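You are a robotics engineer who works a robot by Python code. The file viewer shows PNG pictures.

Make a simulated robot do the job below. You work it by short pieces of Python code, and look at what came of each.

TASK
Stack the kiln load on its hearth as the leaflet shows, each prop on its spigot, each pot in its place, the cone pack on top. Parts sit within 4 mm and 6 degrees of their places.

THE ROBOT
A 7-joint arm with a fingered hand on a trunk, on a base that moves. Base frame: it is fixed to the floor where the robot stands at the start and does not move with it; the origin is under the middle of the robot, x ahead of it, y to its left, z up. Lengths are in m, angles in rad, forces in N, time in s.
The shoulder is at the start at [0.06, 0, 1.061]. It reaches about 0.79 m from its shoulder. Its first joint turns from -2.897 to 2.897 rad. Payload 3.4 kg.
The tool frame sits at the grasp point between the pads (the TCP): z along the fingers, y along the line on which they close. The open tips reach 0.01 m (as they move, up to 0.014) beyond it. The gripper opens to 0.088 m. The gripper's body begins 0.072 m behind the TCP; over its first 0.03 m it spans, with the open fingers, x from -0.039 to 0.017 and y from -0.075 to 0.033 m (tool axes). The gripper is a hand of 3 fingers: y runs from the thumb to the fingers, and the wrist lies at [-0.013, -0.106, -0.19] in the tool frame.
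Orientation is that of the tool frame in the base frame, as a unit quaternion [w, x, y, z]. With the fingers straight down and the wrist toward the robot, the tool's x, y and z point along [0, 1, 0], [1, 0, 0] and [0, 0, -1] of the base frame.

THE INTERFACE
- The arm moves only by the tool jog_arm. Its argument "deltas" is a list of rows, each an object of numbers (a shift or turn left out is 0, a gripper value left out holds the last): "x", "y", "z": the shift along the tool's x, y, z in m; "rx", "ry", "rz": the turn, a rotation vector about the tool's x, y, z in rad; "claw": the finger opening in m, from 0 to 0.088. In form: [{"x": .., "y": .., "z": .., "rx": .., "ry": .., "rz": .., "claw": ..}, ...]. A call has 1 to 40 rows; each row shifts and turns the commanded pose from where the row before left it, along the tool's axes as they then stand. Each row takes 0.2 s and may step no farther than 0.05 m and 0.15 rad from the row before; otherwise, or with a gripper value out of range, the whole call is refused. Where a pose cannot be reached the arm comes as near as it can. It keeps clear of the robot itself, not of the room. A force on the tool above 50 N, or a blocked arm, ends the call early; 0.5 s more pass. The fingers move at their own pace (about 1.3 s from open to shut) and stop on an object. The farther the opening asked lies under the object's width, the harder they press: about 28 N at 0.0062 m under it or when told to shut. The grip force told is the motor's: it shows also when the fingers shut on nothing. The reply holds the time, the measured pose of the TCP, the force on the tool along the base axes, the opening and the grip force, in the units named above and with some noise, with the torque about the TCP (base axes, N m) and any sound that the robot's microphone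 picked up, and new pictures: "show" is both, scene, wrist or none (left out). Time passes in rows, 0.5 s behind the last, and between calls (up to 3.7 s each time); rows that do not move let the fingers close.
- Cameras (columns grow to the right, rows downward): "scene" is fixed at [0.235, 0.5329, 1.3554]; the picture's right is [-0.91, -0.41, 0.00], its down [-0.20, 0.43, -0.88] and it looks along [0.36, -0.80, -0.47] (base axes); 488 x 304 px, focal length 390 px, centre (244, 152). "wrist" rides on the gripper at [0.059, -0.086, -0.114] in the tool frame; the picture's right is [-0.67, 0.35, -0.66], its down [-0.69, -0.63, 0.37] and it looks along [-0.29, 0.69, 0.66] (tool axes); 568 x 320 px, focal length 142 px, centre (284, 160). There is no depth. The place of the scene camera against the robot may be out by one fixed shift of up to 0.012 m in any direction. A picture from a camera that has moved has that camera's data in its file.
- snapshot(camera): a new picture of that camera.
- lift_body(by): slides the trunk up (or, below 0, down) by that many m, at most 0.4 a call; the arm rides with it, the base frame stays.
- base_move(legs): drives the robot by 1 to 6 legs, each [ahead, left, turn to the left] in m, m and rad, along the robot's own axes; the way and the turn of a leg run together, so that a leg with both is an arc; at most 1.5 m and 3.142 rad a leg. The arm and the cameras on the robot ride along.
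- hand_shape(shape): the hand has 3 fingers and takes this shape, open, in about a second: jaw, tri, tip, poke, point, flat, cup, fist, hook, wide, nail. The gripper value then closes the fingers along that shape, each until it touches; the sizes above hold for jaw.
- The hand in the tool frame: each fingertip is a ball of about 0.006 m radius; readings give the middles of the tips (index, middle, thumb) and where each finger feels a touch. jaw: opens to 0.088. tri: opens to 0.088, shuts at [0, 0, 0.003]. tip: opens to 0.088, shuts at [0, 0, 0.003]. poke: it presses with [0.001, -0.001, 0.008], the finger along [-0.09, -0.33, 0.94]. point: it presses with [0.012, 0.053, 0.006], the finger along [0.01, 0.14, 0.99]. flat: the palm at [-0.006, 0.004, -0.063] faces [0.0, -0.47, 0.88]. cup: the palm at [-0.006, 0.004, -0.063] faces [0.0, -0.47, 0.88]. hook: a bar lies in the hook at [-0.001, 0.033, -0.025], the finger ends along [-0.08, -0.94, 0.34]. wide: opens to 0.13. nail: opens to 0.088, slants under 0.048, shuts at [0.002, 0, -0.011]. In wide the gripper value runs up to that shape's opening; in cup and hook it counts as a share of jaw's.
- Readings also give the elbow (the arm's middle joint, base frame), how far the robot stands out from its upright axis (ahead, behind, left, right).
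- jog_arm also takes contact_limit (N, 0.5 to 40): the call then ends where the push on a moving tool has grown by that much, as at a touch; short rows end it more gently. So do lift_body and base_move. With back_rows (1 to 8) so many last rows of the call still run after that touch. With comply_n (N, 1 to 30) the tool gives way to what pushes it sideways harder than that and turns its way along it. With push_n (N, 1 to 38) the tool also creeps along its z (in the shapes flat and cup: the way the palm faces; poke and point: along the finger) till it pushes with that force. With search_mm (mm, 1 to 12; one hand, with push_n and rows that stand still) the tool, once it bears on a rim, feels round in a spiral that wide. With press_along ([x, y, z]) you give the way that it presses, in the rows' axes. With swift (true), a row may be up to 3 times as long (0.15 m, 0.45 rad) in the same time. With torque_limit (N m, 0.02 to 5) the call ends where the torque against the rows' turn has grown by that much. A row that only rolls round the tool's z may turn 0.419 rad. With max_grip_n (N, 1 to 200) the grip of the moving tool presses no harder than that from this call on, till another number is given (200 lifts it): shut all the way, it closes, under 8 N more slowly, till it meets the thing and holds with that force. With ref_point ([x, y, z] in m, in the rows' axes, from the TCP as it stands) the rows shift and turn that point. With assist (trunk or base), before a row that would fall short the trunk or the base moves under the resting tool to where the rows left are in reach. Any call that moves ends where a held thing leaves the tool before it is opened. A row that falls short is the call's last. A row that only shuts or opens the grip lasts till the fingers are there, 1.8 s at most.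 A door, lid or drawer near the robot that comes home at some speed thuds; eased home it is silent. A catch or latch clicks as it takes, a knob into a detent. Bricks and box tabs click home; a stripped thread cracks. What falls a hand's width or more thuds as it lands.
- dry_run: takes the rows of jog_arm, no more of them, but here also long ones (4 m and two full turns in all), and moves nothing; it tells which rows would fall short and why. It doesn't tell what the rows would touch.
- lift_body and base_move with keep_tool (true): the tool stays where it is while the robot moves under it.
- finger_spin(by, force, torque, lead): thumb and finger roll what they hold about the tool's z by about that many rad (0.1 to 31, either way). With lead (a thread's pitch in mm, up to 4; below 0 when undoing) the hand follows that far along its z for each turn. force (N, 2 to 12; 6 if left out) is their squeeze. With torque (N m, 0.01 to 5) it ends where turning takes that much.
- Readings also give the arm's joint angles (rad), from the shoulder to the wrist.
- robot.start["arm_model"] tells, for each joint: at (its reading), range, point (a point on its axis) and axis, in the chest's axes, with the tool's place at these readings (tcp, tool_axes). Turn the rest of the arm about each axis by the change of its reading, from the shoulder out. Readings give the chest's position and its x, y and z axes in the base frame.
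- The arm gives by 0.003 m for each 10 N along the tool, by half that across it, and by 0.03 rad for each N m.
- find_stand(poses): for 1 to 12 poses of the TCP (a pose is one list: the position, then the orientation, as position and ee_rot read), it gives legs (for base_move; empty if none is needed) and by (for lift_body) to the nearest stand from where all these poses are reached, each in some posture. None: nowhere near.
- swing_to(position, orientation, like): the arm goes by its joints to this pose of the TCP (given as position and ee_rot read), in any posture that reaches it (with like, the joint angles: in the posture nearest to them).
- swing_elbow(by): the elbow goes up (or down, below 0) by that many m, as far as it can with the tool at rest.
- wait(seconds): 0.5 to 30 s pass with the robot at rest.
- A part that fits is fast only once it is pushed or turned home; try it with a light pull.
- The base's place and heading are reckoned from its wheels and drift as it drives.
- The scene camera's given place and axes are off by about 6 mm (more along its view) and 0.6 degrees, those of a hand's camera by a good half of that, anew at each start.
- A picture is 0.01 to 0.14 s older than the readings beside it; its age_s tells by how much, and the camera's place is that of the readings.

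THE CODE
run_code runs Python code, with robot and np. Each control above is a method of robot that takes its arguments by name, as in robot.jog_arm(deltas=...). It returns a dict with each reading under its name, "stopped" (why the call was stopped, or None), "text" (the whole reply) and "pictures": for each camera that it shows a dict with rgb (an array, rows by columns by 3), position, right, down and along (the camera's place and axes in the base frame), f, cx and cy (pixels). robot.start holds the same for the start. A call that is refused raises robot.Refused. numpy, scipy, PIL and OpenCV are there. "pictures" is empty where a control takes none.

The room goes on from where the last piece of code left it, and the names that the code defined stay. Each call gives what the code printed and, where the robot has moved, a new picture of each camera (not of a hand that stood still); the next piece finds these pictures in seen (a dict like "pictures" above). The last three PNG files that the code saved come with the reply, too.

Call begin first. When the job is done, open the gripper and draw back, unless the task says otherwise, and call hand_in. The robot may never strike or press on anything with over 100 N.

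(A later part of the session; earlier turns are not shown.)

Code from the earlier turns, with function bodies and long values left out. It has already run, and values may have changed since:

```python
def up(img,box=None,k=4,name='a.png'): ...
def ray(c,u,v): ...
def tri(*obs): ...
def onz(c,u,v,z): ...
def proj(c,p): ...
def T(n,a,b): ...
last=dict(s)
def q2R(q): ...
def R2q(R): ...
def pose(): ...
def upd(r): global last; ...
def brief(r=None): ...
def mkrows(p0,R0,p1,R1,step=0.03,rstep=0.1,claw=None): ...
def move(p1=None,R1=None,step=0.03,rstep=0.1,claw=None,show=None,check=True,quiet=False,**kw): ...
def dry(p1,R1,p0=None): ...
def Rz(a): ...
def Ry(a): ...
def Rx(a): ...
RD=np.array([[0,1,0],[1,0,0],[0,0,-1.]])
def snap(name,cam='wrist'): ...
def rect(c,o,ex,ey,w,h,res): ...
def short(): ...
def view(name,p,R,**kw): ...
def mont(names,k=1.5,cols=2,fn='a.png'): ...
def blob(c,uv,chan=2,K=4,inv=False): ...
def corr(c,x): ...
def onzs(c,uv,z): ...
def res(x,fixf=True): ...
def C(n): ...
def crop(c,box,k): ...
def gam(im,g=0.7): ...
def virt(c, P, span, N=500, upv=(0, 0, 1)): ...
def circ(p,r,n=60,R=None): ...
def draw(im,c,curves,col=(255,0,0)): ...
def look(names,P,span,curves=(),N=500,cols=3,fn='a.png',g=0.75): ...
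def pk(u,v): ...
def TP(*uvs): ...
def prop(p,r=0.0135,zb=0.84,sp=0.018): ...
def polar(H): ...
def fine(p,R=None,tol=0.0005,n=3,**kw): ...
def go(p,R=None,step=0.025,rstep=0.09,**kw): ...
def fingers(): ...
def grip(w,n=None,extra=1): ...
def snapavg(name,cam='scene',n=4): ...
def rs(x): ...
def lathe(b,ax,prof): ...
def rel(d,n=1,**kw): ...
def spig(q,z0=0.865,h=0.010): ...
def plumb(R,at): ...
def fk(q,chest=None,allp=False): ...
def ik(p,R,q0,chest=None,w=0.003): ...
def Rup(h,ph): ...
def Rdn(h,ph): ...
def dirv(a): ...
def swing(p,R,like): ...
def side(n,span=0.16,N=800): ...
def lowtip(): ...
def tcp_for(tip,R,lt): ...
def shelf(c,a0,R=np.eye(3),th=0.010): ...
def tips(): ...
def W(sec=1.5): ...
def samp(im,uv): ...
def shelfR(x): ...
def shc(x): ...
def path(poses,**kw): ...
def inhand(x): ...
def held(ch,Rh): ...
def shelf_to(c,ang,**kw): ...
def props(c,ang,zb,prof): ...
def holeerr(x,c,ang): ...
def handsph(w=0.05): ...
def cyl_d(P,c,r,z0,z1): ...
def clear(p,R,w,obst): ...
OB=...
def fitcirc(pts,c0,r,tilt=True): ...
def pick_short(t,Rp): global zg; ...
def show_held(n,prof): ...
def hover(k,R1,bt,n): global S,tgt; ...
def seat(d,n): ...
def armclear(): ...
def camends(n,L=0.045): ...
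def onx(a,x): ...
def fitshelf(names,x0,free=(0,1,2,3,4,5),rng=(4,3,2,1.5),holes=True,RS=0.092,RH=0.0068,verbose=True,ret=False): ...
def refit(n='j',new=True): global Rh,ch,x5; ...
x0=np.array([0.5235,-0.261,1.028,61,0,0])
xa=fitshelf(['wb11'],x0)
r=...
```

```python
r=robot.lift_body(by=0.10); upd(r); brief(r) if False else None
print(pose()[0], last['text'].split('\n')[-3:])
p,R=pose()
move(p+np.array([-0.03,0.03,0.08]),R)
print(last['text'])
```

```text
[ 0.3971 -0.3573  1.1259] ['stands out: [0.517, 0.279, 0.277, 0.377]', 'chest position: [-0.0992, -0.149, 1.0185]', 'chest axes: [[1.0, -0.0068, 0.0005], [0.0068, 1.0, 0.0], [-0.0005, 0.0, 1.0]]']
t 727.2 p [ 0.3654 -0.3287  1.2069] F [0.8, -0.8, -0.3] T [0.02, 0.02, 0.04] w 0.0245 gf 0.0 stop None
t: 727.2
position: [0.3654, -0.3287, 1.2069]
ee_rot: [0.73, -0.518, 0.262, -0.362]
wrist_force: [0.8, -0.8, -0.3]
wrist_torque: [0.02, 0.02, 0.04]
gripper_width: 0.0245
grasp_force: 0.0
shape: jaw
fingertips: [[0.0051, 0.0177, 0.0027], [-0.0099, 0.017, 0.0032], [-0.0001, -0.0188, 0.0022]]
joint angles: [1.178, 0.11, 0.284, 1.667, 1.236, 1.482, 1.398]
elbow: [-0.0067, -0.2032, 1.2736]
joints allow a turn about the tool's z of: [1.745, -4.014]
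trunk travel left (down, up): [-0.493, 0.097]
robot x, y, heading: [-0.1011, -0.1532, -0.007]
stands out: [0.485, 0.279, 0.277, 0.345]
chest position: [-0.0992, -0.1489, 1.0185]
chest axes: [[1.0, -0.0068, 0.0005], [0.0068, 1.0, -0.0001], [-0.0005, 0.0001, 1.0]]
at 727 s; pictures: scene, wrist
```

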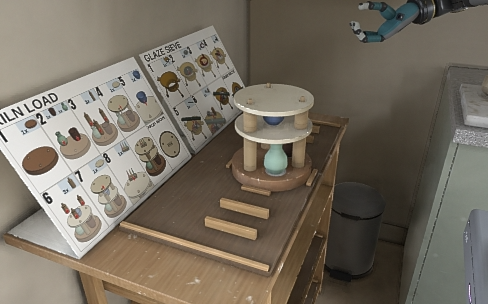

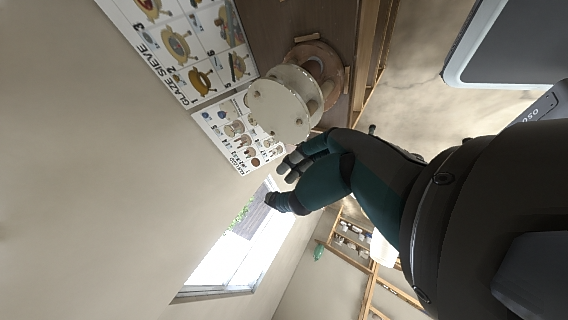

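```python
import re
def getq():
    m=re.search(r'joint angles: (\[.*?\])',last['text']); return np.array(eval(m.group(1)))
def getchest():
    m=re.search(r'chest position: (\[.*?\])',last['text']); return np.array(eval(m.group(1)))
qn=getq(); chn=getchest()
pt=np.array([0.36,-0.20,1.2])
res=ik(pt,RD,np.array([0,0,0,1.3,0,1.3,0]))
print(res)
qt=res[0] if isinstance(res,tuple) else res
for s in np.linspace(0,1,9):
    f=fk(qn+(qt-qn)*s)
    print(round(s,2), np.round(f[0],3), np.round(f[1][:,2],2))
```

```text
(array([ 0.074 , -0.1083, -0.1256,  1.4327,  0.1172,  1.1827, -0.212 ]), np.float64(2.546364355983104e-05))
0.0 [ 0.367 -0.324  1.207] [0.76 0.57 0.32]
0.12 [ 0.373 -0.288  1.195] [0.64 0.75 0.16]
0.25 [ 0.374 -0.257  1.185] [ 0.5   0.87 -0.05]
0.38 [ 0.372 -0.232  1.176] [ 0.34  0.9  -0.27]
0.5 [ 0.368 -0.215  1.171] [ 0.18  0.85 -0.49]
0.62 [ 0.363 -0.204  1.169] [ 0.06  0.72 -0.7 ]
0.75 [ 0.36  -0.199  1.173] [-0.02  0.51 -0.86]
0.88 [ 0.359 -0.198  1.183] [-0.04  0.26 -0.96]
1.0 [ 0.36 -0.2   1.2 ] [-0. -0. -1.]
at 727 s; pictures: none, as the robot has not moved
```

```python
swing(pt,RD,list(map(float,qt)))
print(last['text'])
```

```text
t 729.6 p [ 0.3591 -0.1995  1.1992] F [-0.2, 0.0, 0.1] T [0.02, -0.01, -0.02] w 0.0245 gf 0.1 stop None
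[0.086, -0.106, -0.108, 1.433, 0.122, 1.182, -0.213] elbow [-0.032, -0.1572, 1.2805] []
t: 729.6
position: [0.3591, -0.1995, 1.1992]
ee_rot: [-0.001, 0.707, 0.708, 0.001]
wrist_force: [-0.2, 0.0, 0.1]
wrist_torque: [0.02, -0.01, -0.02]
gripper_width: 0.0245
grasp_force: 0.1
shape: jaw
fingertips: [[0.0051, 0.0177, 0.0027], [-0.0099, 0.017, 0.0032], [-0.0001, -0.0188, 0.0022]]
joint angles: [0.086, -0.106, -0.108, 1.433, 0.122, 1.182, -0.213]
elbow: [-0.032, -0.1572, 1.2805]
trunk travel left (down, up): [-0.493, 0.097]
robot x, y, heading: [-0.1011, -0.1532, -0.007]
stands out: [0.508, 0.279, 0.277, 0.276]
chest position: [-0.1001, -0.1489, 1.0187]
chest axes: [[1.0, -0.0068, 0.0005], [0.0068, 1.0, -0.0005], [-0.0005, 0.0005, 1.0]]
at 730 s; pictures: scene, wrist
```

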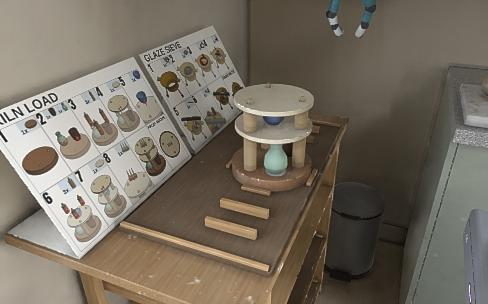

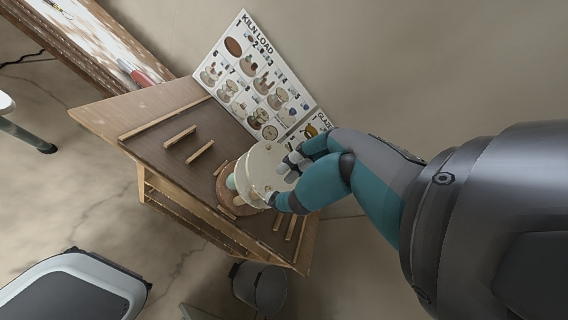

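```python
r=robot.base_move(legs=[[0.185,-0.088,0.0]]); upd(r)
print(last['text'])
```

```text
t: 731.1
position: [0.546, -0.2905, 1.1976]
ee_rot: [-0.003, 0.707, 0.708, 0.0]
wrist_force: [0.1, -0.7, 0.3]
wrist_torque: [0.02, 0.02, -0.02]
gripper_width: 0.0245
grasp_force: 0.2
shape: jaw
fingertips: [[0.0051, 0.0177, 0.0027], [-0.0099, 0.017, 0.0032], [-0.0001, -0.0188, 0.0022]]
joint angles: [0.086, -0.108, -0.108, 1.436, 0.12, 1.182, -0.211]
elbow: [0.1482, -0.2422, 1.2808]
trunk travel left (down, up): [-0.492, 0.098]
robot x, y, heading: [0.085, -0.2396, -0.001]
stands out: [0.511, 0.27, 0.263, 0.262]
chest position: [0.087, -0.2397, 1.0194]
chest axes: [[1.0, -0.004, -0.0021], [0.004, 1.0, 0.0008], [0.0021, -0.0009, 1.0]]
at 731 s; pictures: scene, wrist
```

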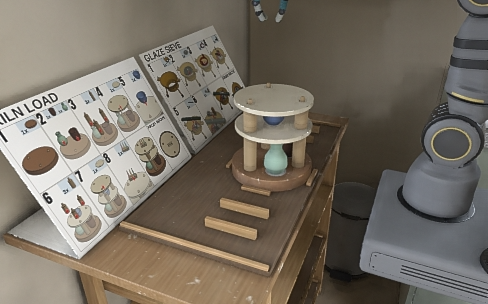

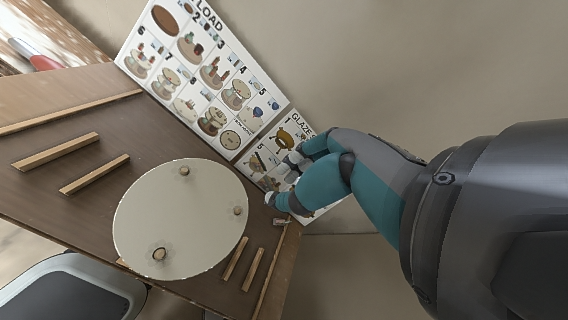

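```python
snap('t1')
view('t2',np.array([0.54,-0.33,1.13]),RD)
xt=fitshelf(['t1','t2'],np.array([0.5235,-0.261,1.0285,61,0,0])); print(xt)
look(['t1','t2'],xt[:3],0.22,shc(xt),N=600,cols=2)
```

```text
t2 [ 0.5405 -0.3271  1.1327] [0.122, -0.152, -0.188, 1.7, 0.199, 0.983, -0.38] []
fit c [ 0.5225 -0.2614  1.0279] ang 60.6 tilt x,y deg [ 0.1 -0.8] n [(119, 44), (114, 51)] med 0.23 score 215
[ 0.5225 -0.2614  1.0279 60.5821  0.0013 -0.0138]
at 733 s; pictures: scene, wrist, a.png
```

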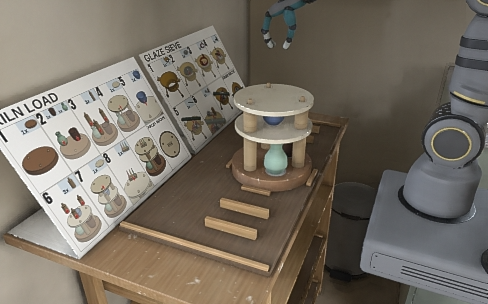

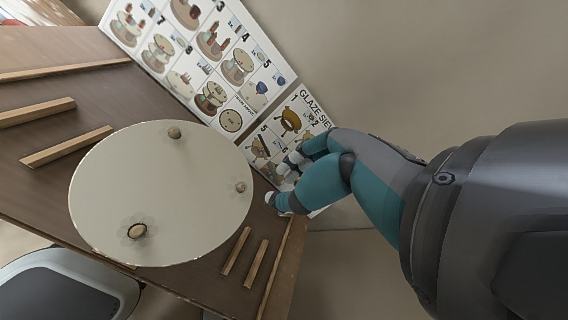

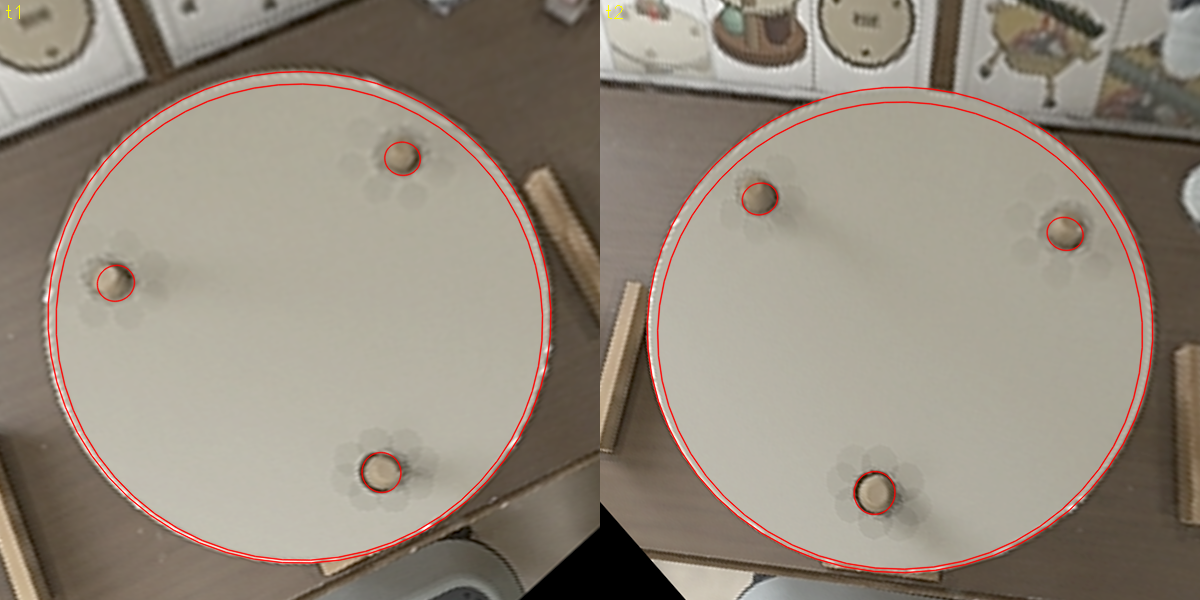

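```python
r=robot.base_move(legs=[[0.0,-0.032,0.0]]); upd(r)
print([l for l in last['text'].split('\n') if l.startswith(('robot x','chest p','stands','stopped'))], last['stopped'])
Rc=Rz(27)@RD
for p_ in ([0.62,-0.52,1.10],[0.66,-0.55,0.98],[0.6877,-0.545,0.92],[0.6877,-0.545,0.84]):
    print(p_, ik(np.array(p_),Rc,getq(),getchest()))
```

```text
['robot x, y, heading: [0.0886, -0.2699, -0.006]', 'stands out: [0.503, 0.271, 0.28, 0.28]', 'chest position: [0.0861, -0.2709, 1.0196]'] None
[0.62, -0.52, 1.1] (array([ 0.6915,  0.7023,  0.0359,  0.675 ,  0.5583,  1.4765, -1.1096]), np.float64(0.0002757451945426869))
[0.66, -0.55, 0.98] (array([ 0.7067,  0.946 ,  0.0918,  0.6548,  0.5271,  1.2825, -1.2204]), np.float64(0.0002925435735152265))
[0.6877, -0.545, 0.92] (array([ 0.6694,  1.1169,  0.1139,  0.5452,  0.5015,  1.2095, -1.2212]), np.float64(0.000434642732245857))
[0.6877, -0.545, 0.84] (array([ 0.6904,  1.189 ,  0.1527,  0.6756,  0.5088,  1.0381, -1.3338]), np.float64(0.0002628195930883801))
at 734 s; pictures: scene, wrist
```

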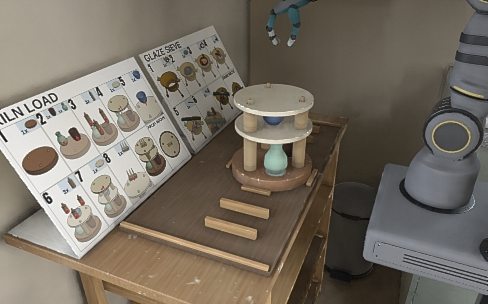

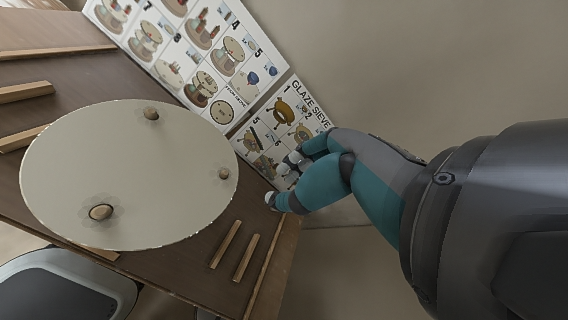

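```python
move(np.array([0.58,-0.50,1.12]),Rz(15)@RD,claw=0.045)
view('c1',np.array([0.63,-0.56,1.0]),Rc)
view('c2',np.array([0.63,-0.59,0.93]),Rz(15)@RD)
CP=np.array([0.6877,-0.545,0.843])
look(['c1','c2'],CP+[0,0,0.015],0.11,N=700,cols=2)
print(last['text'])
```

```text
t 735.6 p [ 0.5789 -0.5021  1.1213] F [0.2, -0.5, 0.0] T [0.0, 0.0, 0.01] w 0.0434 gf 0.1 stop None
c1 [ 0.6308 -0.5558  0.998 ] [0.59, 0.819, -0.271, 0.831, 0.834, 1.339, -1.354] []
c2 [ 0.6298 -0.591   0.9313] [0.599, 0.857, -0.284, 0.983, 0.862, 1.098, -1.344] []
t: 740.1
position: [0.6298, -0.591, 0.9313]
ee_rot: [0.001, 0.609, 0.793, -0.003]
wrist_force: [0.0, 0.1, -0.2]
mean force: [0.03, 0.29, -0.15]
wrist_torque: [0.01, -0.01, 0.0]
gripper_width: 0.0434
grasp_force: 0.1
shape: jaw
fingertips: [[0.0063, 0.0277, 0.0035], [-0.0103, 0.0287, 0.0034], [0.0002, -0.029, 0.0024]]
joint angles: [0.599, 0.857, -0.284, 0.983, 0.862, 1.098, -1.344]
elbow: [0.3183, -0.4026, 1.1654]
trunk travel left (down, up): [-0.492, 0.098]
robot x, y, heading: [0.0886, -0.2699, -0.006]
stands out: [0.604, 0.271, 0.28, 0.408]
chest position: [0.0865, -0.2712, 1.0196]
chest axes: [[1.0, -0.0041, 0.0001], [0.0041, 1.0, 0.0001], [-0.0001, -0.0001, 1.0]]
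at 740 s; pictures: scene, wrist, a.png
```

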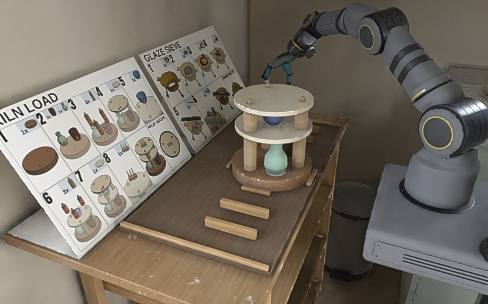

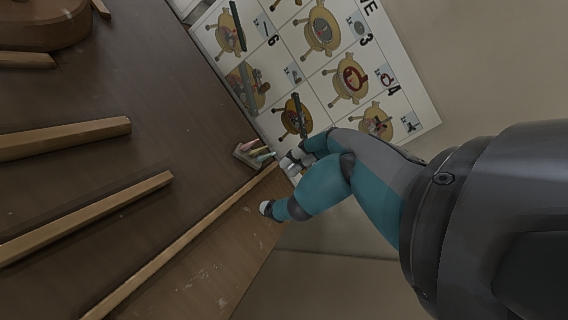

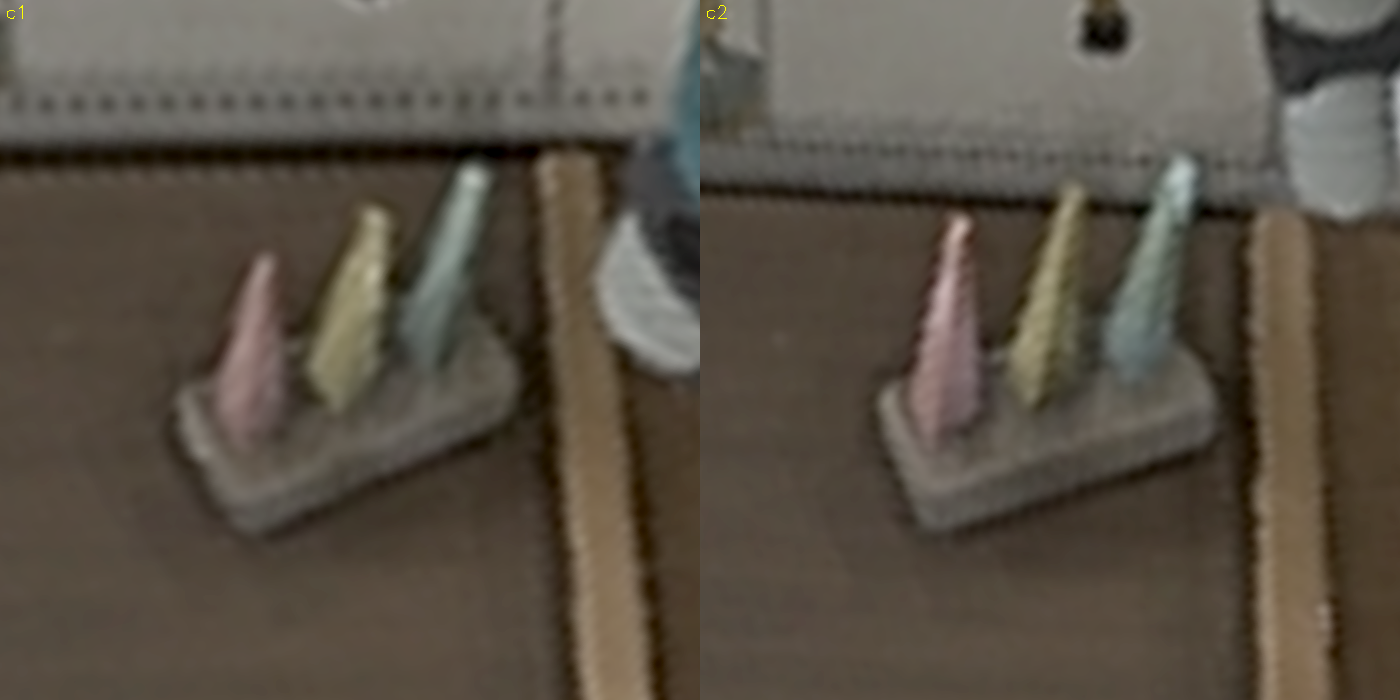

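```python
view('c3',np.array([0.675,-0.61,0.925]),Rz(5)@RD)
view('c4',np.array([0.685,-0.56,0.93]),Rz(27)@RD)
look(['c2','c3','c4'],CP+[0,0,0.02],0.09,N=600,cols=3)
```

```text
c3 [ 0.6762 -0.6104  0.9269] [0.593, 1.089, -0.332, 0.599, 0.84, 1.094, -1.031] []
c4 [ 0.6832 -0.559   0.9291] [0.778, 1.26, 0.737, 0.339, -0.134, 1.297, -1.091] []
at 745 s; pictures: scene, wrist, a.png
```

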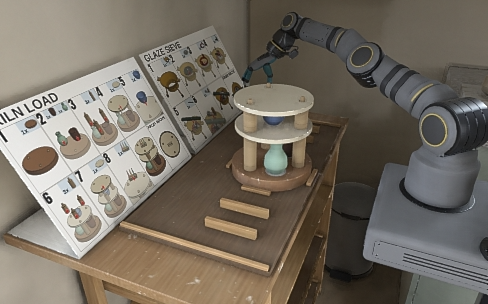

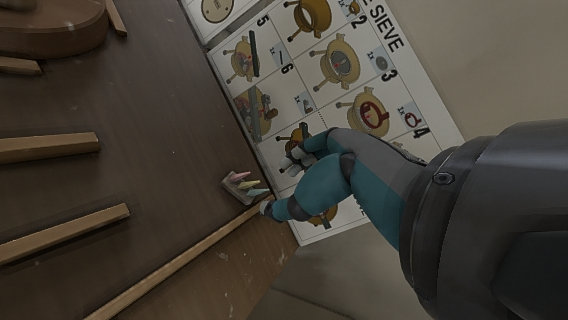

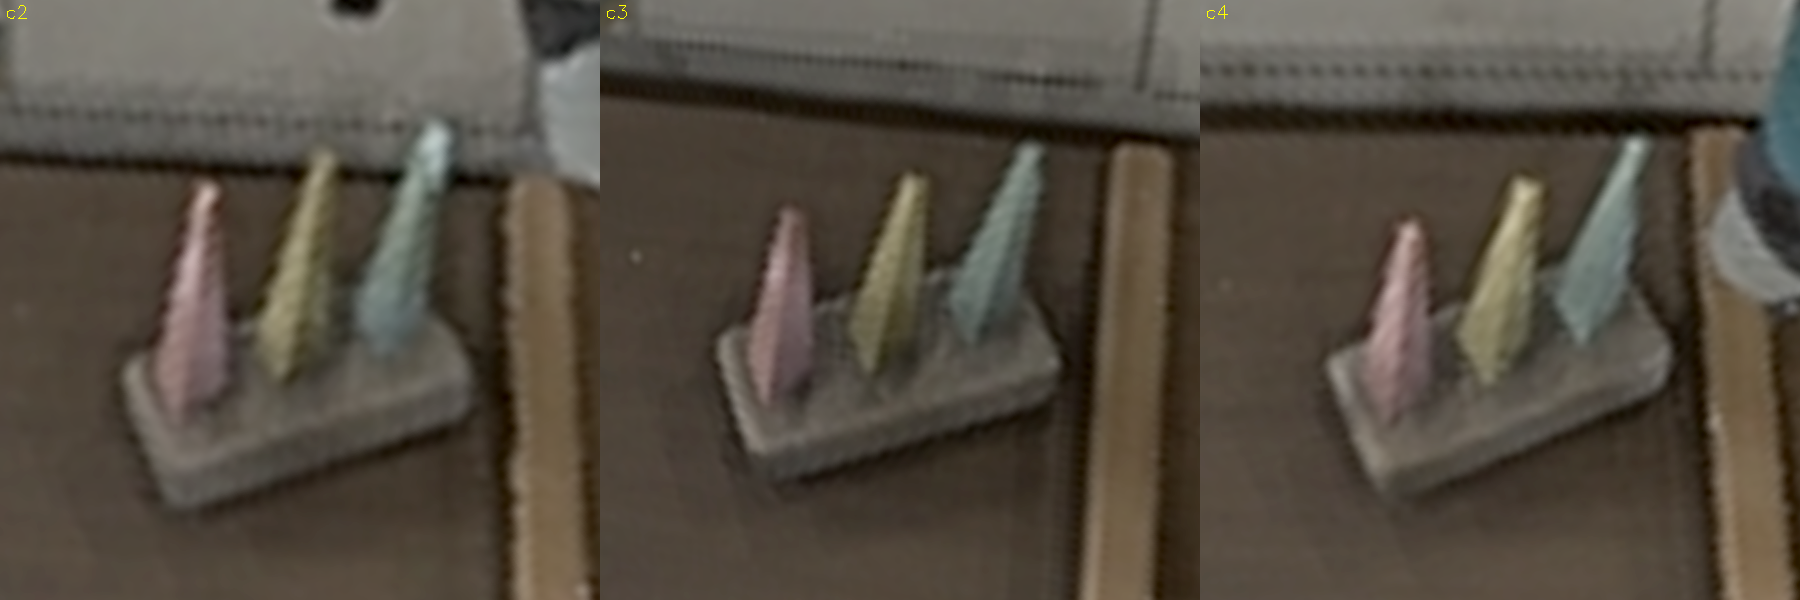

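```python
for nm_,pts in dict(pink=((207,188),(791,213),(1411,228)),yel=((323,157),(913,181),(1525,186)),grn=((436,127),(1031,148),(1636,146)),
   topNL=((167,474),(760,457),(1385,474)),topFL=((124,368),(718,338),(1327,360)),topNR=((472,372),(1060,355),(1673,348)),botNL=((173,512),(768,484),(1393,502))).items():
    print(nm_, TP(*pts))
```

```text
[ 0.6783 -0.5334  0.8956] [0.0004, 0.001, 0.0007]
pink [ 0.6783 -0.5334  0.8956]
[ 0.6858 -0.5478  0.8951] [0.0005, 0.0011, 0.0006]
yel [ 0.6858 -0.5478  0.8951]
[ 0.6936 -0.5625  0.8946] [0.0008, 0.0014, 0.0007]
grn [ 0.6936 -0.5625  0.8946]
[ 0.666  -0.5273  0.8469] [0.0004, 0.0007, 0.0009]
topNL [ 0.666  -0.5273  0.8469]
[ 0.6849 -0.517   0.8477] [0.0006, 0.0012, 0.0006]
topFL [ 0.6849 -0.517   0.8477]
[ 0.6908 -0.5718  0.8454] [0.0005, 0.0017, 0.0012]
topNR [ 0.6908 -0.5718  0.8454]
[ 0.6656 -0.5278  0.8374] [0.0005, 0.0007, 0.001]
botNL [ 0.6656 -0.5278  0.8374]
at 745 s; pictures: none, as the robot has not moved
```

```python
CPc=np.array([0.6885,-0.5445]); Rc=Rz(28)@RD
cones={'cones':[(np.array([x,y]),0.003,0.84,0.896) for x,y in ((0.6783,-0.5334),(0.6858,-0.5478),(0.6936,-0.5625))]}
for w_ in (0.043,0.022):
    try: print(w_, clear(np.array([*CPc,0.842]),Rc,w_,cones))
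    except Exception as e: print(e)
pg=np.array([*CPc,0.0])-(Rc@np.array([-0.001,-0.0,0]))
print(pg)
move(np.array([pg[0],pg[1],0.905]),Rc,step=0.015)
W(0.5); snap('c5')
go(np.array([pg[0],pg[1],0.875]),Rc)
W(0.5); snap('c6')
look(['c4','c5','c6'],CP+[0,0,0.02],0.10,N=600,cols=3)
print(last['text'])
```

```text
0.043 {'cones': 0.01, 'leaflet': 0.014}
0.022 {'cones': 0.003, 'leaflet': 0.021}
[ 0.688  -0.5436  0.    ]
t 745.9 p [ 0.6902 -0.545   0.9053] F [-1.0, -0.5, -0.7] T [0.02, 0.03, 0.02] w 0.0434 gf 0.1 stop None
meanF [-0.28, -0.01, -0.17] T [0.0, -0.03, 0.0] p [0.6902, -0.5451, 0.9054] w 0.0434 gf 0.0
t 748.9 p [ 0.6888 -0.5433  0.8745] F [0.4, -0.2, -0.7] T [-0.04, 0.0, 0.02] w 0.0434 gf 0.0 stop None
meanF [-0.23, -0.05, -0.15] T [0.0, 0.05, 0.02] p [0.6889, -0.5432, 0.8743] w 0.0434 gf 0.0
t: 749.4
position: [0.6889, -0.5432, 0.8743]
ee_rot: [0.0, 0.516, 0.857, 0.001]
wrist_force: [0.2, 0.3, 0.3]
mean force: [-0.23, -0.05, -0.15]
wrist_torque: [0.0, 0.05, 0.02]
gripper_width: 0.0434
grasp_force: 0.0
shape: jaw
fingertips: [[0.0063, 0.0277, 0.0035], [-0.0103, 0.0287, 0.0034], [0.0002, -0.029, 0.0024]]
joint angles: [0.843, 1.243, 0.735, 0.595, -0.113, 1.101, -1.122]
elbow: [0.3347, -0.4454, 1.0794]
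trunk travel left (down, up): [-0.492, 0.098]
robot x, y, heading: [0.0886, -0.2699, -0.006]
stands out: [0.663, 0.271, 0.28, 0.389]
chest position: [0.0863, -0.2736, 1.0193]
chest axes: [[1.0, -0.0041, 0.0], [0.0041, 1.0, 0.0002], [0.0, -0.0002, 1.0]]
at 749 s; pictures: scene, wrist, a.png
```

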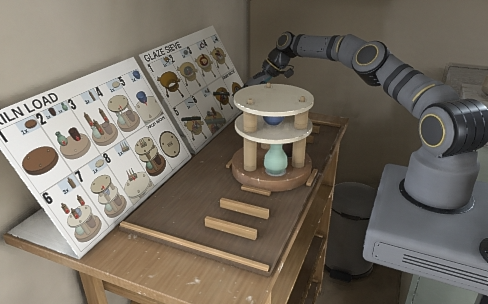

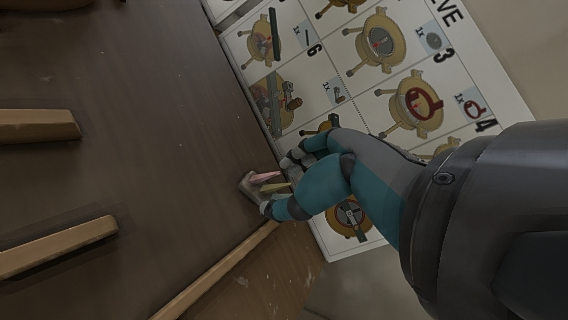

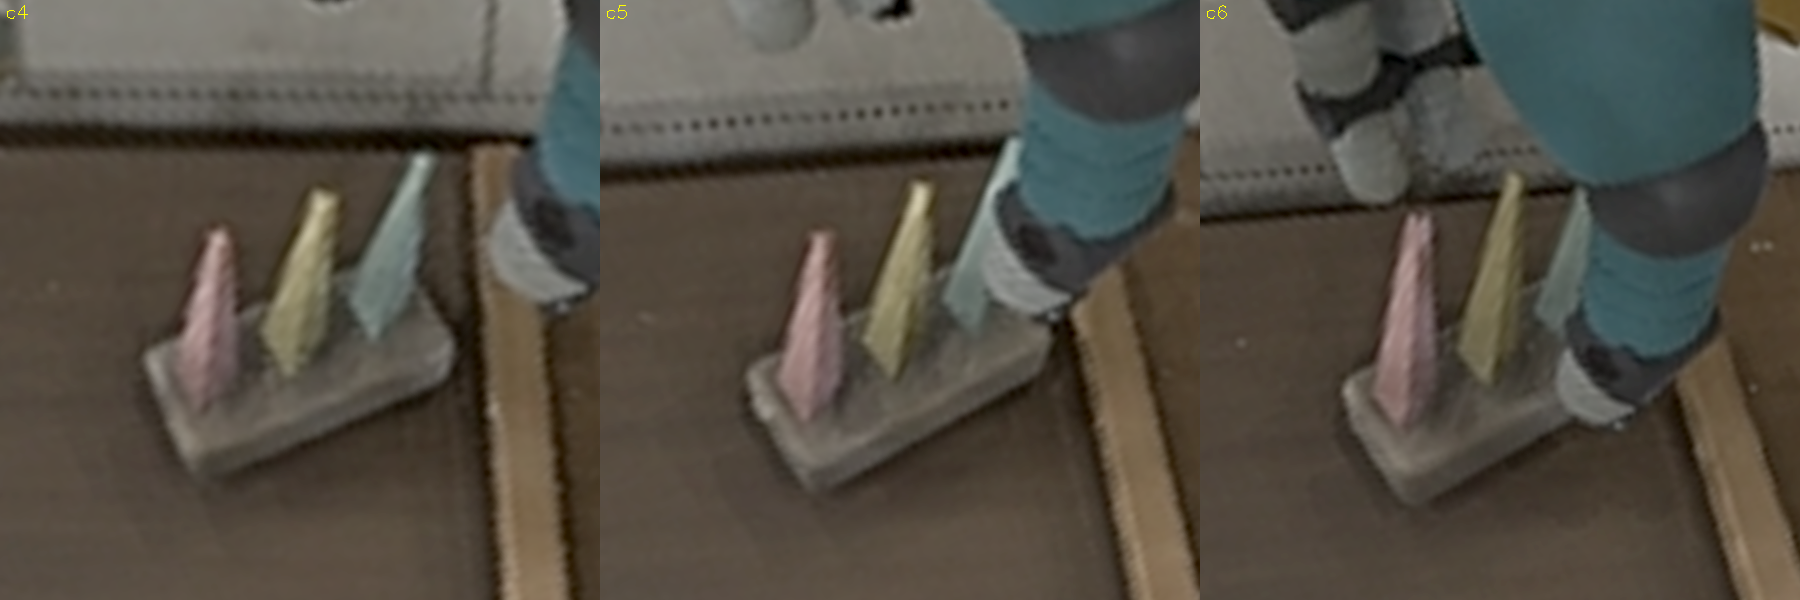

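```python
for nm_,pts in dict(pink=((220,233),(823,236),(1419,218)),yel=((325,197),(920,187),(1514,177)),
   topNL=((197,452),(812,467),(1408,478)),topFL=((143,354),(747,375),(1342,387)),botNL=((206,478),(820,493),(1414,507))).items():
    print(nm_, TP(*pts))
def packc(x,L=0.052,Wd=0.024,H=0.011):
    c=np.array(x[:3]); u=dirv(x[3]); v=dirv(x[3]+90); z=np.array([0,0,1.])
    cs=[]
    for h_ in (0,H):
        cs.append(np.array([c+u*L/2*a_+v*Wd/2*b_+z*h_ for a_,b_ in ((-1,-1),(1,-1),(1,1),(-1,1),(-1,-1))]))
    return cs
xp=[0.6890,-0.5445,0.834,-62]
look(['c1','c2','c3','c4','c5','c6'],CP+[0,0,0.012],0.085,packc(xp),N=550,cols=3)
```

```text
[ 0.6841 -0.5332  0.8871] [0.0002, 0.0004, 0.0003]
pink [ 0.6841 -0.5332  0.8871]
[ 0.6933 -0.5483  0.8851] [0.0005, 0.0003, 0.0006]
yel [ 0.6933 -0.5483  0.8851]
[ 0.6716 -0.5273  0.8355] [0.0005, 0.0008, 0.0004]
topNL [ 0.6716 -0.5273  0.8355]
[ 0.688  -0.5165  0.8415] [0.0004, 0.0007, 0.0004]
topFL [ 0.688  -0.5165  0.8415]
[ 0.6711 -0.528   0.8252] [0.0003, 0.0009, 0.0008]
botNL [ 0.6711 -0.528   0.8252]
at 749 s; pictures: a.png
```

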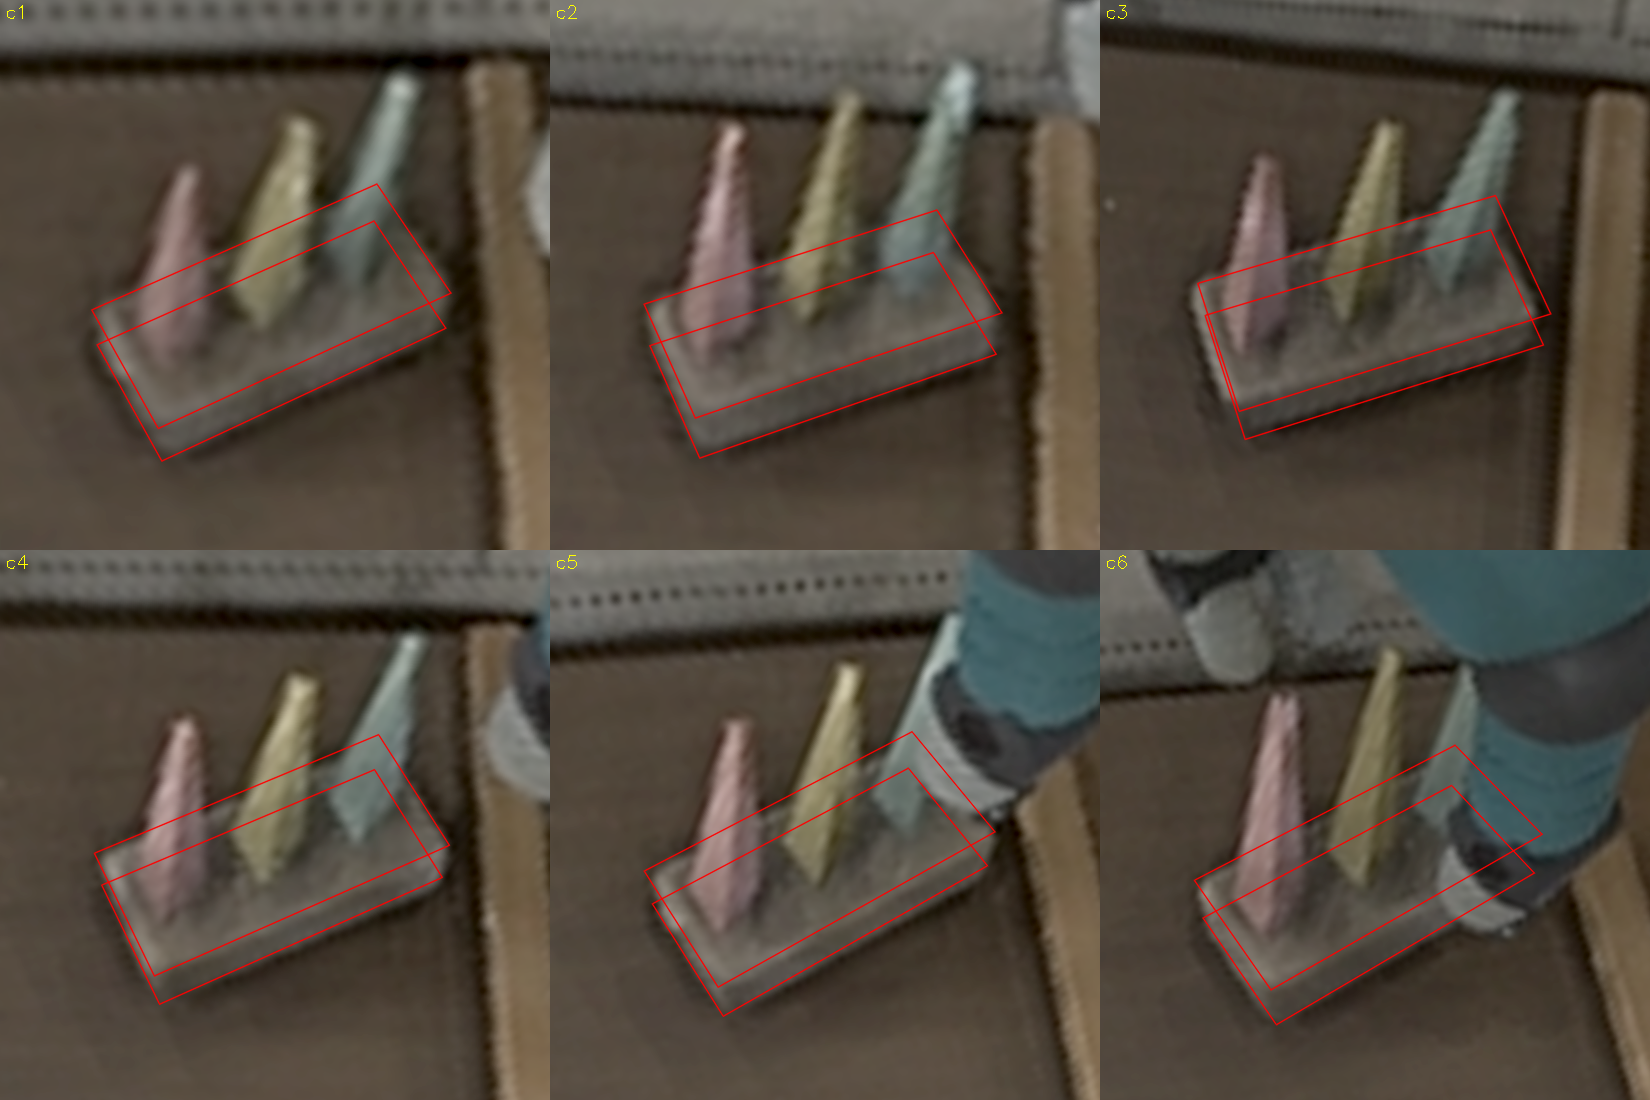

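```python
move(np.array([0.6888,-0.5436,0.852]),Rc,step=0.006,contact_limit=2.5)
tips()
if last['stopped'] is None:
    move(np.array([0.6888,-0.5436,0.8425]),Rc,step=0.002,contact_limit=2.0)
W(1); tips(); snap('c7')
look(['c7'],CP+[0,0,0.012],0.10,packc(xp),N=700,cols=1)
```

```text
t 750.8 p [ 0.6896 -0.5442  0.8537] F [0.5, 0.5, 0.9] T [0.01, -0.02, -0.02] w 0.0434 gf 0.0 stop None
['fingertips: [[0.0063, 0.0277, 0.0035], [-0.0103, 0.0287, 0.0034], [0.0002, -0.029, 0.0024]]']
t 752.9 p [ 0.6893 -0.5428  0.8411] F [0.5, 0.0, 1.2] T [-0.01, 0.01, -0.04] w 0.0438 gf 0.0 stop stopped in row 6: the force on the tool changed by as much as was asked; the commanded pose now lies on the row's line, as far along as the tool got
meanF [0.21, 0.29, 1.72] T [0.01, -0.06, 0.02] p [0.6893, -0.5427, 0.8416] w 0.044 gf 0.1
['mean force: [0.21, 0.29, 1.72]', 'fingertips: [[0.0063, 0.0277, 0.0035], [-0.0086, 0.0281, 0.0039], [0.0002, -0.029, 0.0024]]', 'touch: [-, [-0.0062, 0.0285, 0.0094], -]']
at 754 s; pictures: scene, wrist, a.png
```

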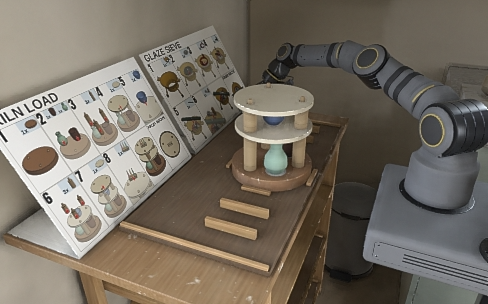

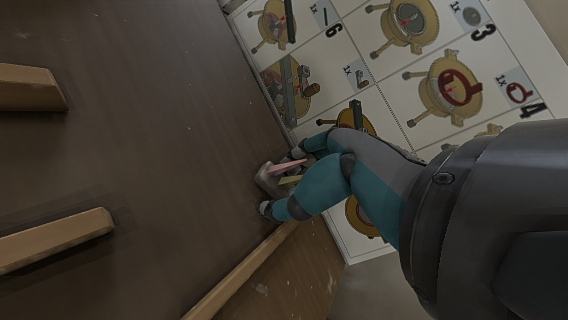

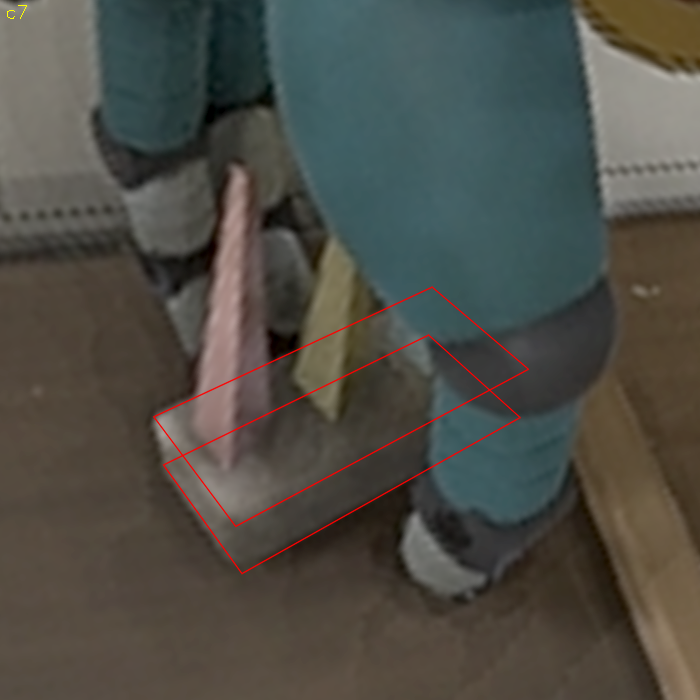

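```python
upd(robot.jog_arm(deltas=[dict(z=-0.001),dict()]))
W(0.7); tips()
grip(0.032,8,1)
grip(0.0,8,4)
W(0.7); tips(); snap('c8')
look(['c7','c8'],CP+[0,0,0.012],0.10,packc([0.689,-0.5445,0.8325,-62]),N=700,cols=2)
```

```text
meanF [0.15, -0.11, 0.01] T [0.0, -0.03, 0.01] p [0.6878, -0.5433, 0.8419] w 0.0448 gf 0.0
['mean force: [0.15, -0.11, 0.01]', 'fingertips: [[0.0063, 0.0277, 0.0035], [-0.0083, 0.0292, 0.0028], [0.0002, -0.029, 0.0024]]']
t 756.8 p [ 0.6878 -0.5433  0.8419] F [1.2, 0.2, 0.0] T [0.02, 0.0, -0.03] w 0.0327 gf 0.0 stop None
['fingertips: [[0.0044, 0.0206, 0.0029], [-0.0086, 0.0216, 0.0035], [0.0, -0.0228, 0.0034]]']
t 758.4 p [ 0.6878 -0.5433  0.8418] F [-0.3, 0.0, -0.2] T [-0.03, 0.02, -0.06] w 0.0218 gf 7.6 stop None
['fingertips: [[0.0045, 0.0158, 0.0026], [-0.0086, 0.0173, 0.0028], [0.0007, -0.016, 0.0021]]', 'touch: [[0.0045, 0.013, 0.0026], [-0.0098, 0.0119, 0.0034], [-0.0004, -0.0106, 0.0013]]']
meanF [0.05, 0.03, -0.53] T [0.02, -0.03, -0.01] p [0.6878, -0.5433, 0.8418] w 0.0218 gf 8.2
['mean force: [0.05, 0.03, -0.53]', 'fingertips: [[0.0045, 0.0158, 0.0026], [-0.0086, 0.0173, 0.0028], [0.0007, -0.016, 0.0021]]', 'touch: [[0.0043, 0.0128, 0.0031], [-0.0092, 0.0124, 0.0029], [-0.0002, -0.0103, 0.0019]]']
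at 759 s; pictures: scene, wrist, a.png
```

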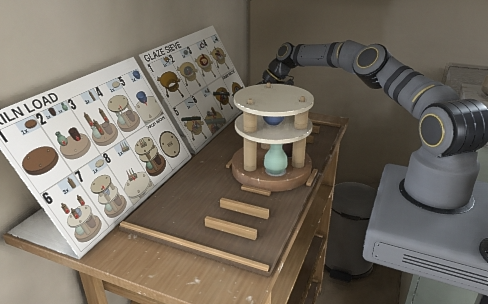

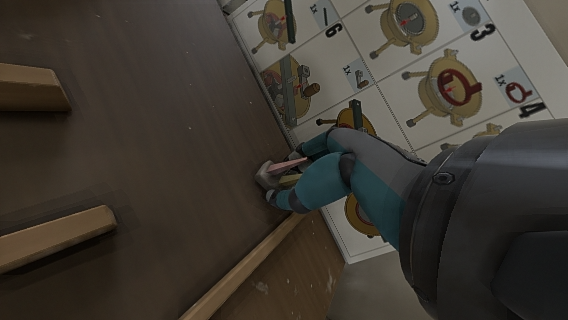

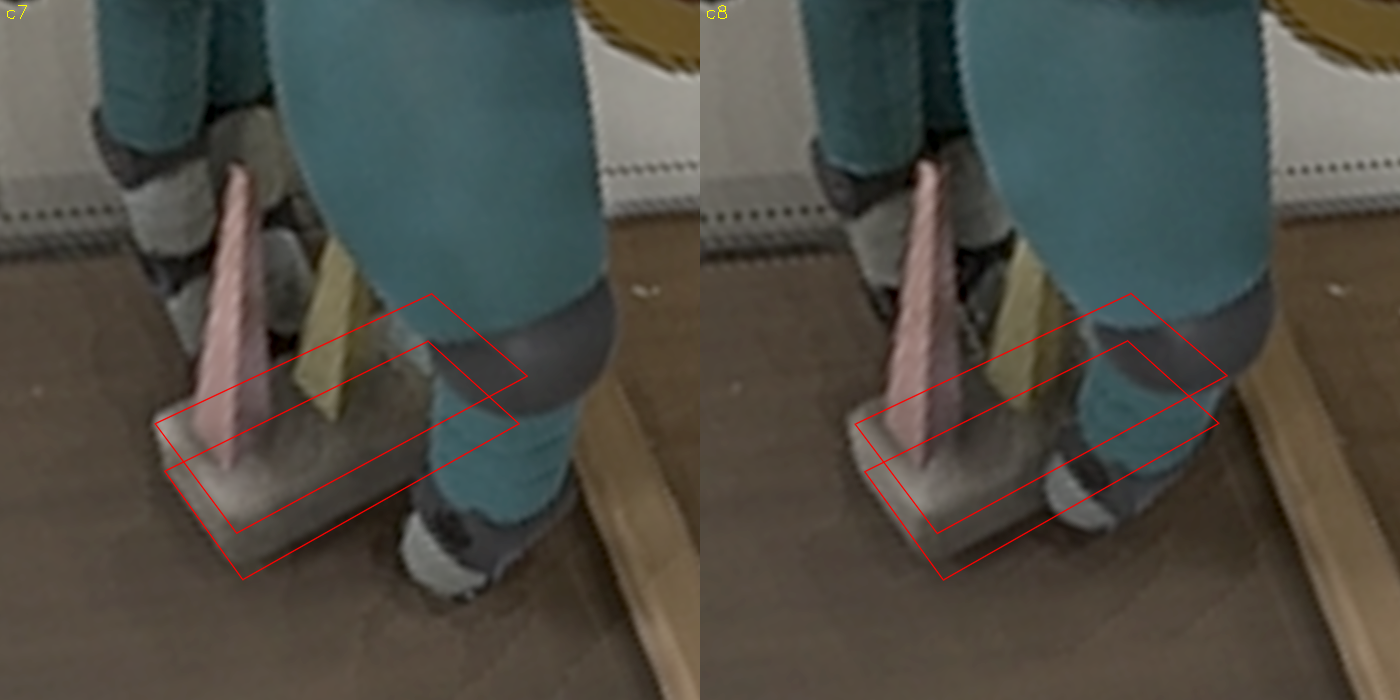

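```python
p8,R8=pose()
rel([0,0,0.02],5)
tips()
rel([-0.02,0.01,0.04],5)
W(0.7); tips(); snap('c9')
p9,R9=pose()
def carry(x,p0,R0,p1,R1):
    cs=packc(x); return [(c-p0)@R0@R1.T+p1 for c in cs]
xp=[0.6887,-0.5432,0.8335,-62]
cs9=carry(xp,p8,R8,p9,R9)
look(['c9'],cs9[1][:4].mean(0)+[0,0,0.012],0.10,cs9,N=700,cols=1)
```

```text
t 760.6 p [ 0.6879 -0.5435  0.8639] F [0.1, -0.3, -0.3] T [0.03, -0.04, -0.02] w 0.0214 gf 8.3 stop None
['fingertips: [[0.0045, 0.0158, 0.0026], [-0.0086, 0.0173, 0.0028], [0.0007, -0.016, 0.0021]]', 'touch: [[0.0055, 0.0131, 0.0033], [-0.0093, 0.0118, 0.003], [-0.0003, -0.0108, 0.0027]]']
t 762.3 p [ 0.6677 -0.5333  0.9019] F [-0.3, -0.6, -0.9] T [0.01, 0.02, -0.02] w 0.0214 gf 7.9 stop None
meanF [0.29, -0.2, -0.32] T [0.01, 0.02, 0.0] p [0.6676, -0.5335, 0.9021] w 0.0214 gf 7.8
['mean force: [0.29, -0.2, -0.32]', 'fingertips: [[0.0045, 0.0158, 0.0026], [-0.0086, 0.0173, 0.0028], [0.0007, -0.016, 0.0021]]', 'touch: [[0.0051, 0.0132, 0.0032], [-0.0089, 0.0126, 0.0031], [0.0005, -0.0113, 0.0019]]']
at 763 s; pictures: scene, wrist, a.png
```

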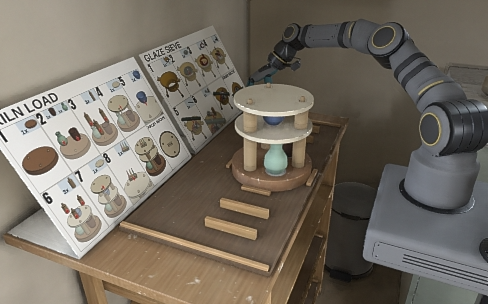

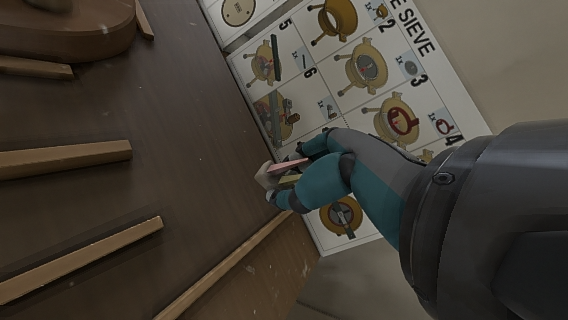

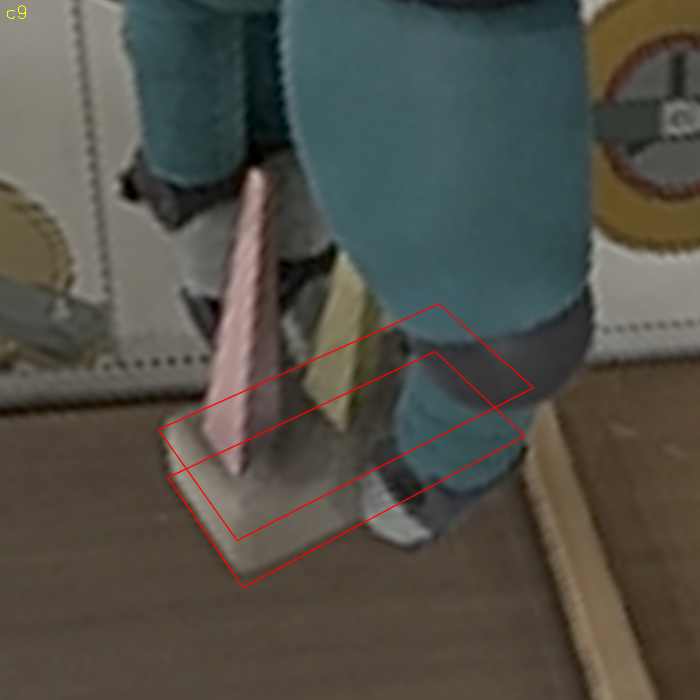

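```python
move(np.array([0.62,-0.505,0.98]),Rc,step=0.012)
move(np.array([0.58,-0.47,1.10]),Rz(20)@RD,step=0.012)
tips()
move(np.array([0.523,-0.261,1.10]),Rz(1)@RD,step=0.012)
W(0.7); tips(); snap('d1'); snapavg('Sd1')
print(last['text'])
```

```text
t 765.3 p [ 0.6202 -0.5045  0.9797] F [-0.2, 0.8, -0.3] T [-0.02, -0.02, -0.01] w 0.0197 gf 8.1 stop None
t 768.1 p [ 0.5798 -0.4692  1.0986] F [-0.3, -0.3, -0.3] T [-0.03, 0.02, 0.01] w 0.0208 gf 8.3 stop None
['fingertips: [[0.005, 0.0161, 0.0028], [-0.0088, 0.0161, 0.0035], [0.0003, -0.0158, 0.0023]]', 'touch: [[0.005, 0.0119, 0.003], [-0.0098, 0.0121, 0.0028], [0.0008, -0.0118, 0.0017]]']
t 772.8 p [ 0.5244 -0.2616  1.1024] F [-0.2, 0.2, -0.3] T [0.01, -0.03, -0.03] w 0.0206 gf 8.3 stop None
meanF [-0.02, 0.45, -0.28] T [-0.01, -0.02, -0.01] p [0.5244, -0.2617, 1.1024] w 0.0206 gf 7.3
['mean force: [-0.02, 0.45, -0.28]', 'fingertips: [[0.0033, 0.0152, 0.0041], [-0.0088, 0.0161, 0.0035], [-0.0001, -0.0172, 0.0029]]', 'touch: [[0.004, 0.0119, 0.0025], [-0.0083, 0.013, 0.0027], [-0.0005, -0.0116, 0.0029]]']
t: 773.5
position: [0.5244, -0.2617, 1.1024]
ee_rot: [0.001, 0.704, 0.71, 0.001]
wrist_force: [0.5, -0.5, -0.4]
mean force: [-0.02, 0.45, -0.28]
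wrist_torque: [-0.01, -0.02, -0.01]
gripper_width: 0.0206
grasp_force: 7.3
shape: jaw
fingertips: [[0.0033, 0.0152, 0.0041], [-0.0088, 0.0161, 0.0035], [-0.0001, -0.0172, 0.0029]]
touch: [[0.004, 0.0119, 0.0025], [-0.0083, 0.013, 0.0027], [-0.0005, -0.0116, 0.0029]]
joint angles: [1.292, -0.574, 0.885, 1.92, 0.771, 1.045, -0.578]
elbow: [0.1388, -0.1477, 1.2481]
trunk travel left (down, up): [-0.492, 0.098]
robot x, y, heading: [0.0886, -0.2699, -0.006]
stands out: [0.487, 0.271, 0.28, 0.28]
chest position: [0.085, -0.2712, 1.0184]
chest axes: [[1.0, -0.0041, 0.0005], [0.0041, 1.0, -0.0007], [-0.0005, 0.0007, 1.0]]
at 774 s; pictures: scene, wrist
```

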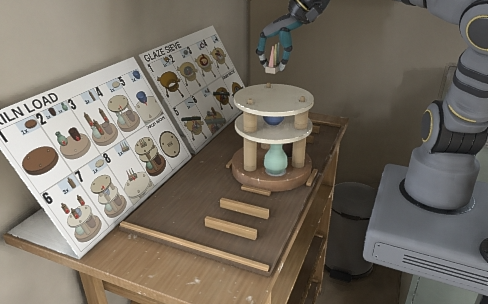

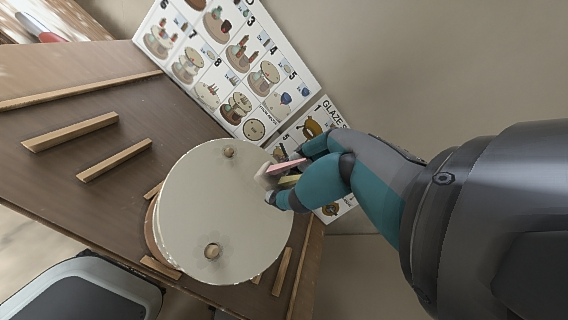

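```python
xt=fitshelf(['d1'],np.array([0.5225,-0.2614,1.028,60.6,0,0])); print(xt)
xt2=fitshelf(['d1','Sd1'],np.array([0.5225,-0.2614,1.028,60.6,0,0])); print(xt2)
p9,R9=pose()
cs9=carry(xp,p8,R8,p9,R9)
print(cs9[0][:4].mean(0), np.degrees(np.arctan2(*(cs9[0][1]-cs9[0][0])[[1,0]])))
look(['d1','Sd1'],cs9[1][:4].mean(0)+[0,0,0.012],0.10,cs9,N=700,cols=2)
```

```text
fit c [ 0.5235 -0.2615  1.0284] ang 60.3 tilt x,y deg [-0.1 -0.4] n [(94, 29)] med 0.22 score 88
[ 0.5235 -0.2615  1.0284 60.2694 -0.0026 -0.0064]
fit c [ 0.5235 -0.2615  1.0299] ang 60.5 tilt x,y deg [0.2 0.4] n [(95, 30), (117, 46)] med 0.28 score 185
[ 0.5235 -0.2615  1.0299 60.5084  0.004   0.0063]
[ 0.5253 -0.262   1.0941] -89.40955477194026
at 774 s; pictures: a.png
```

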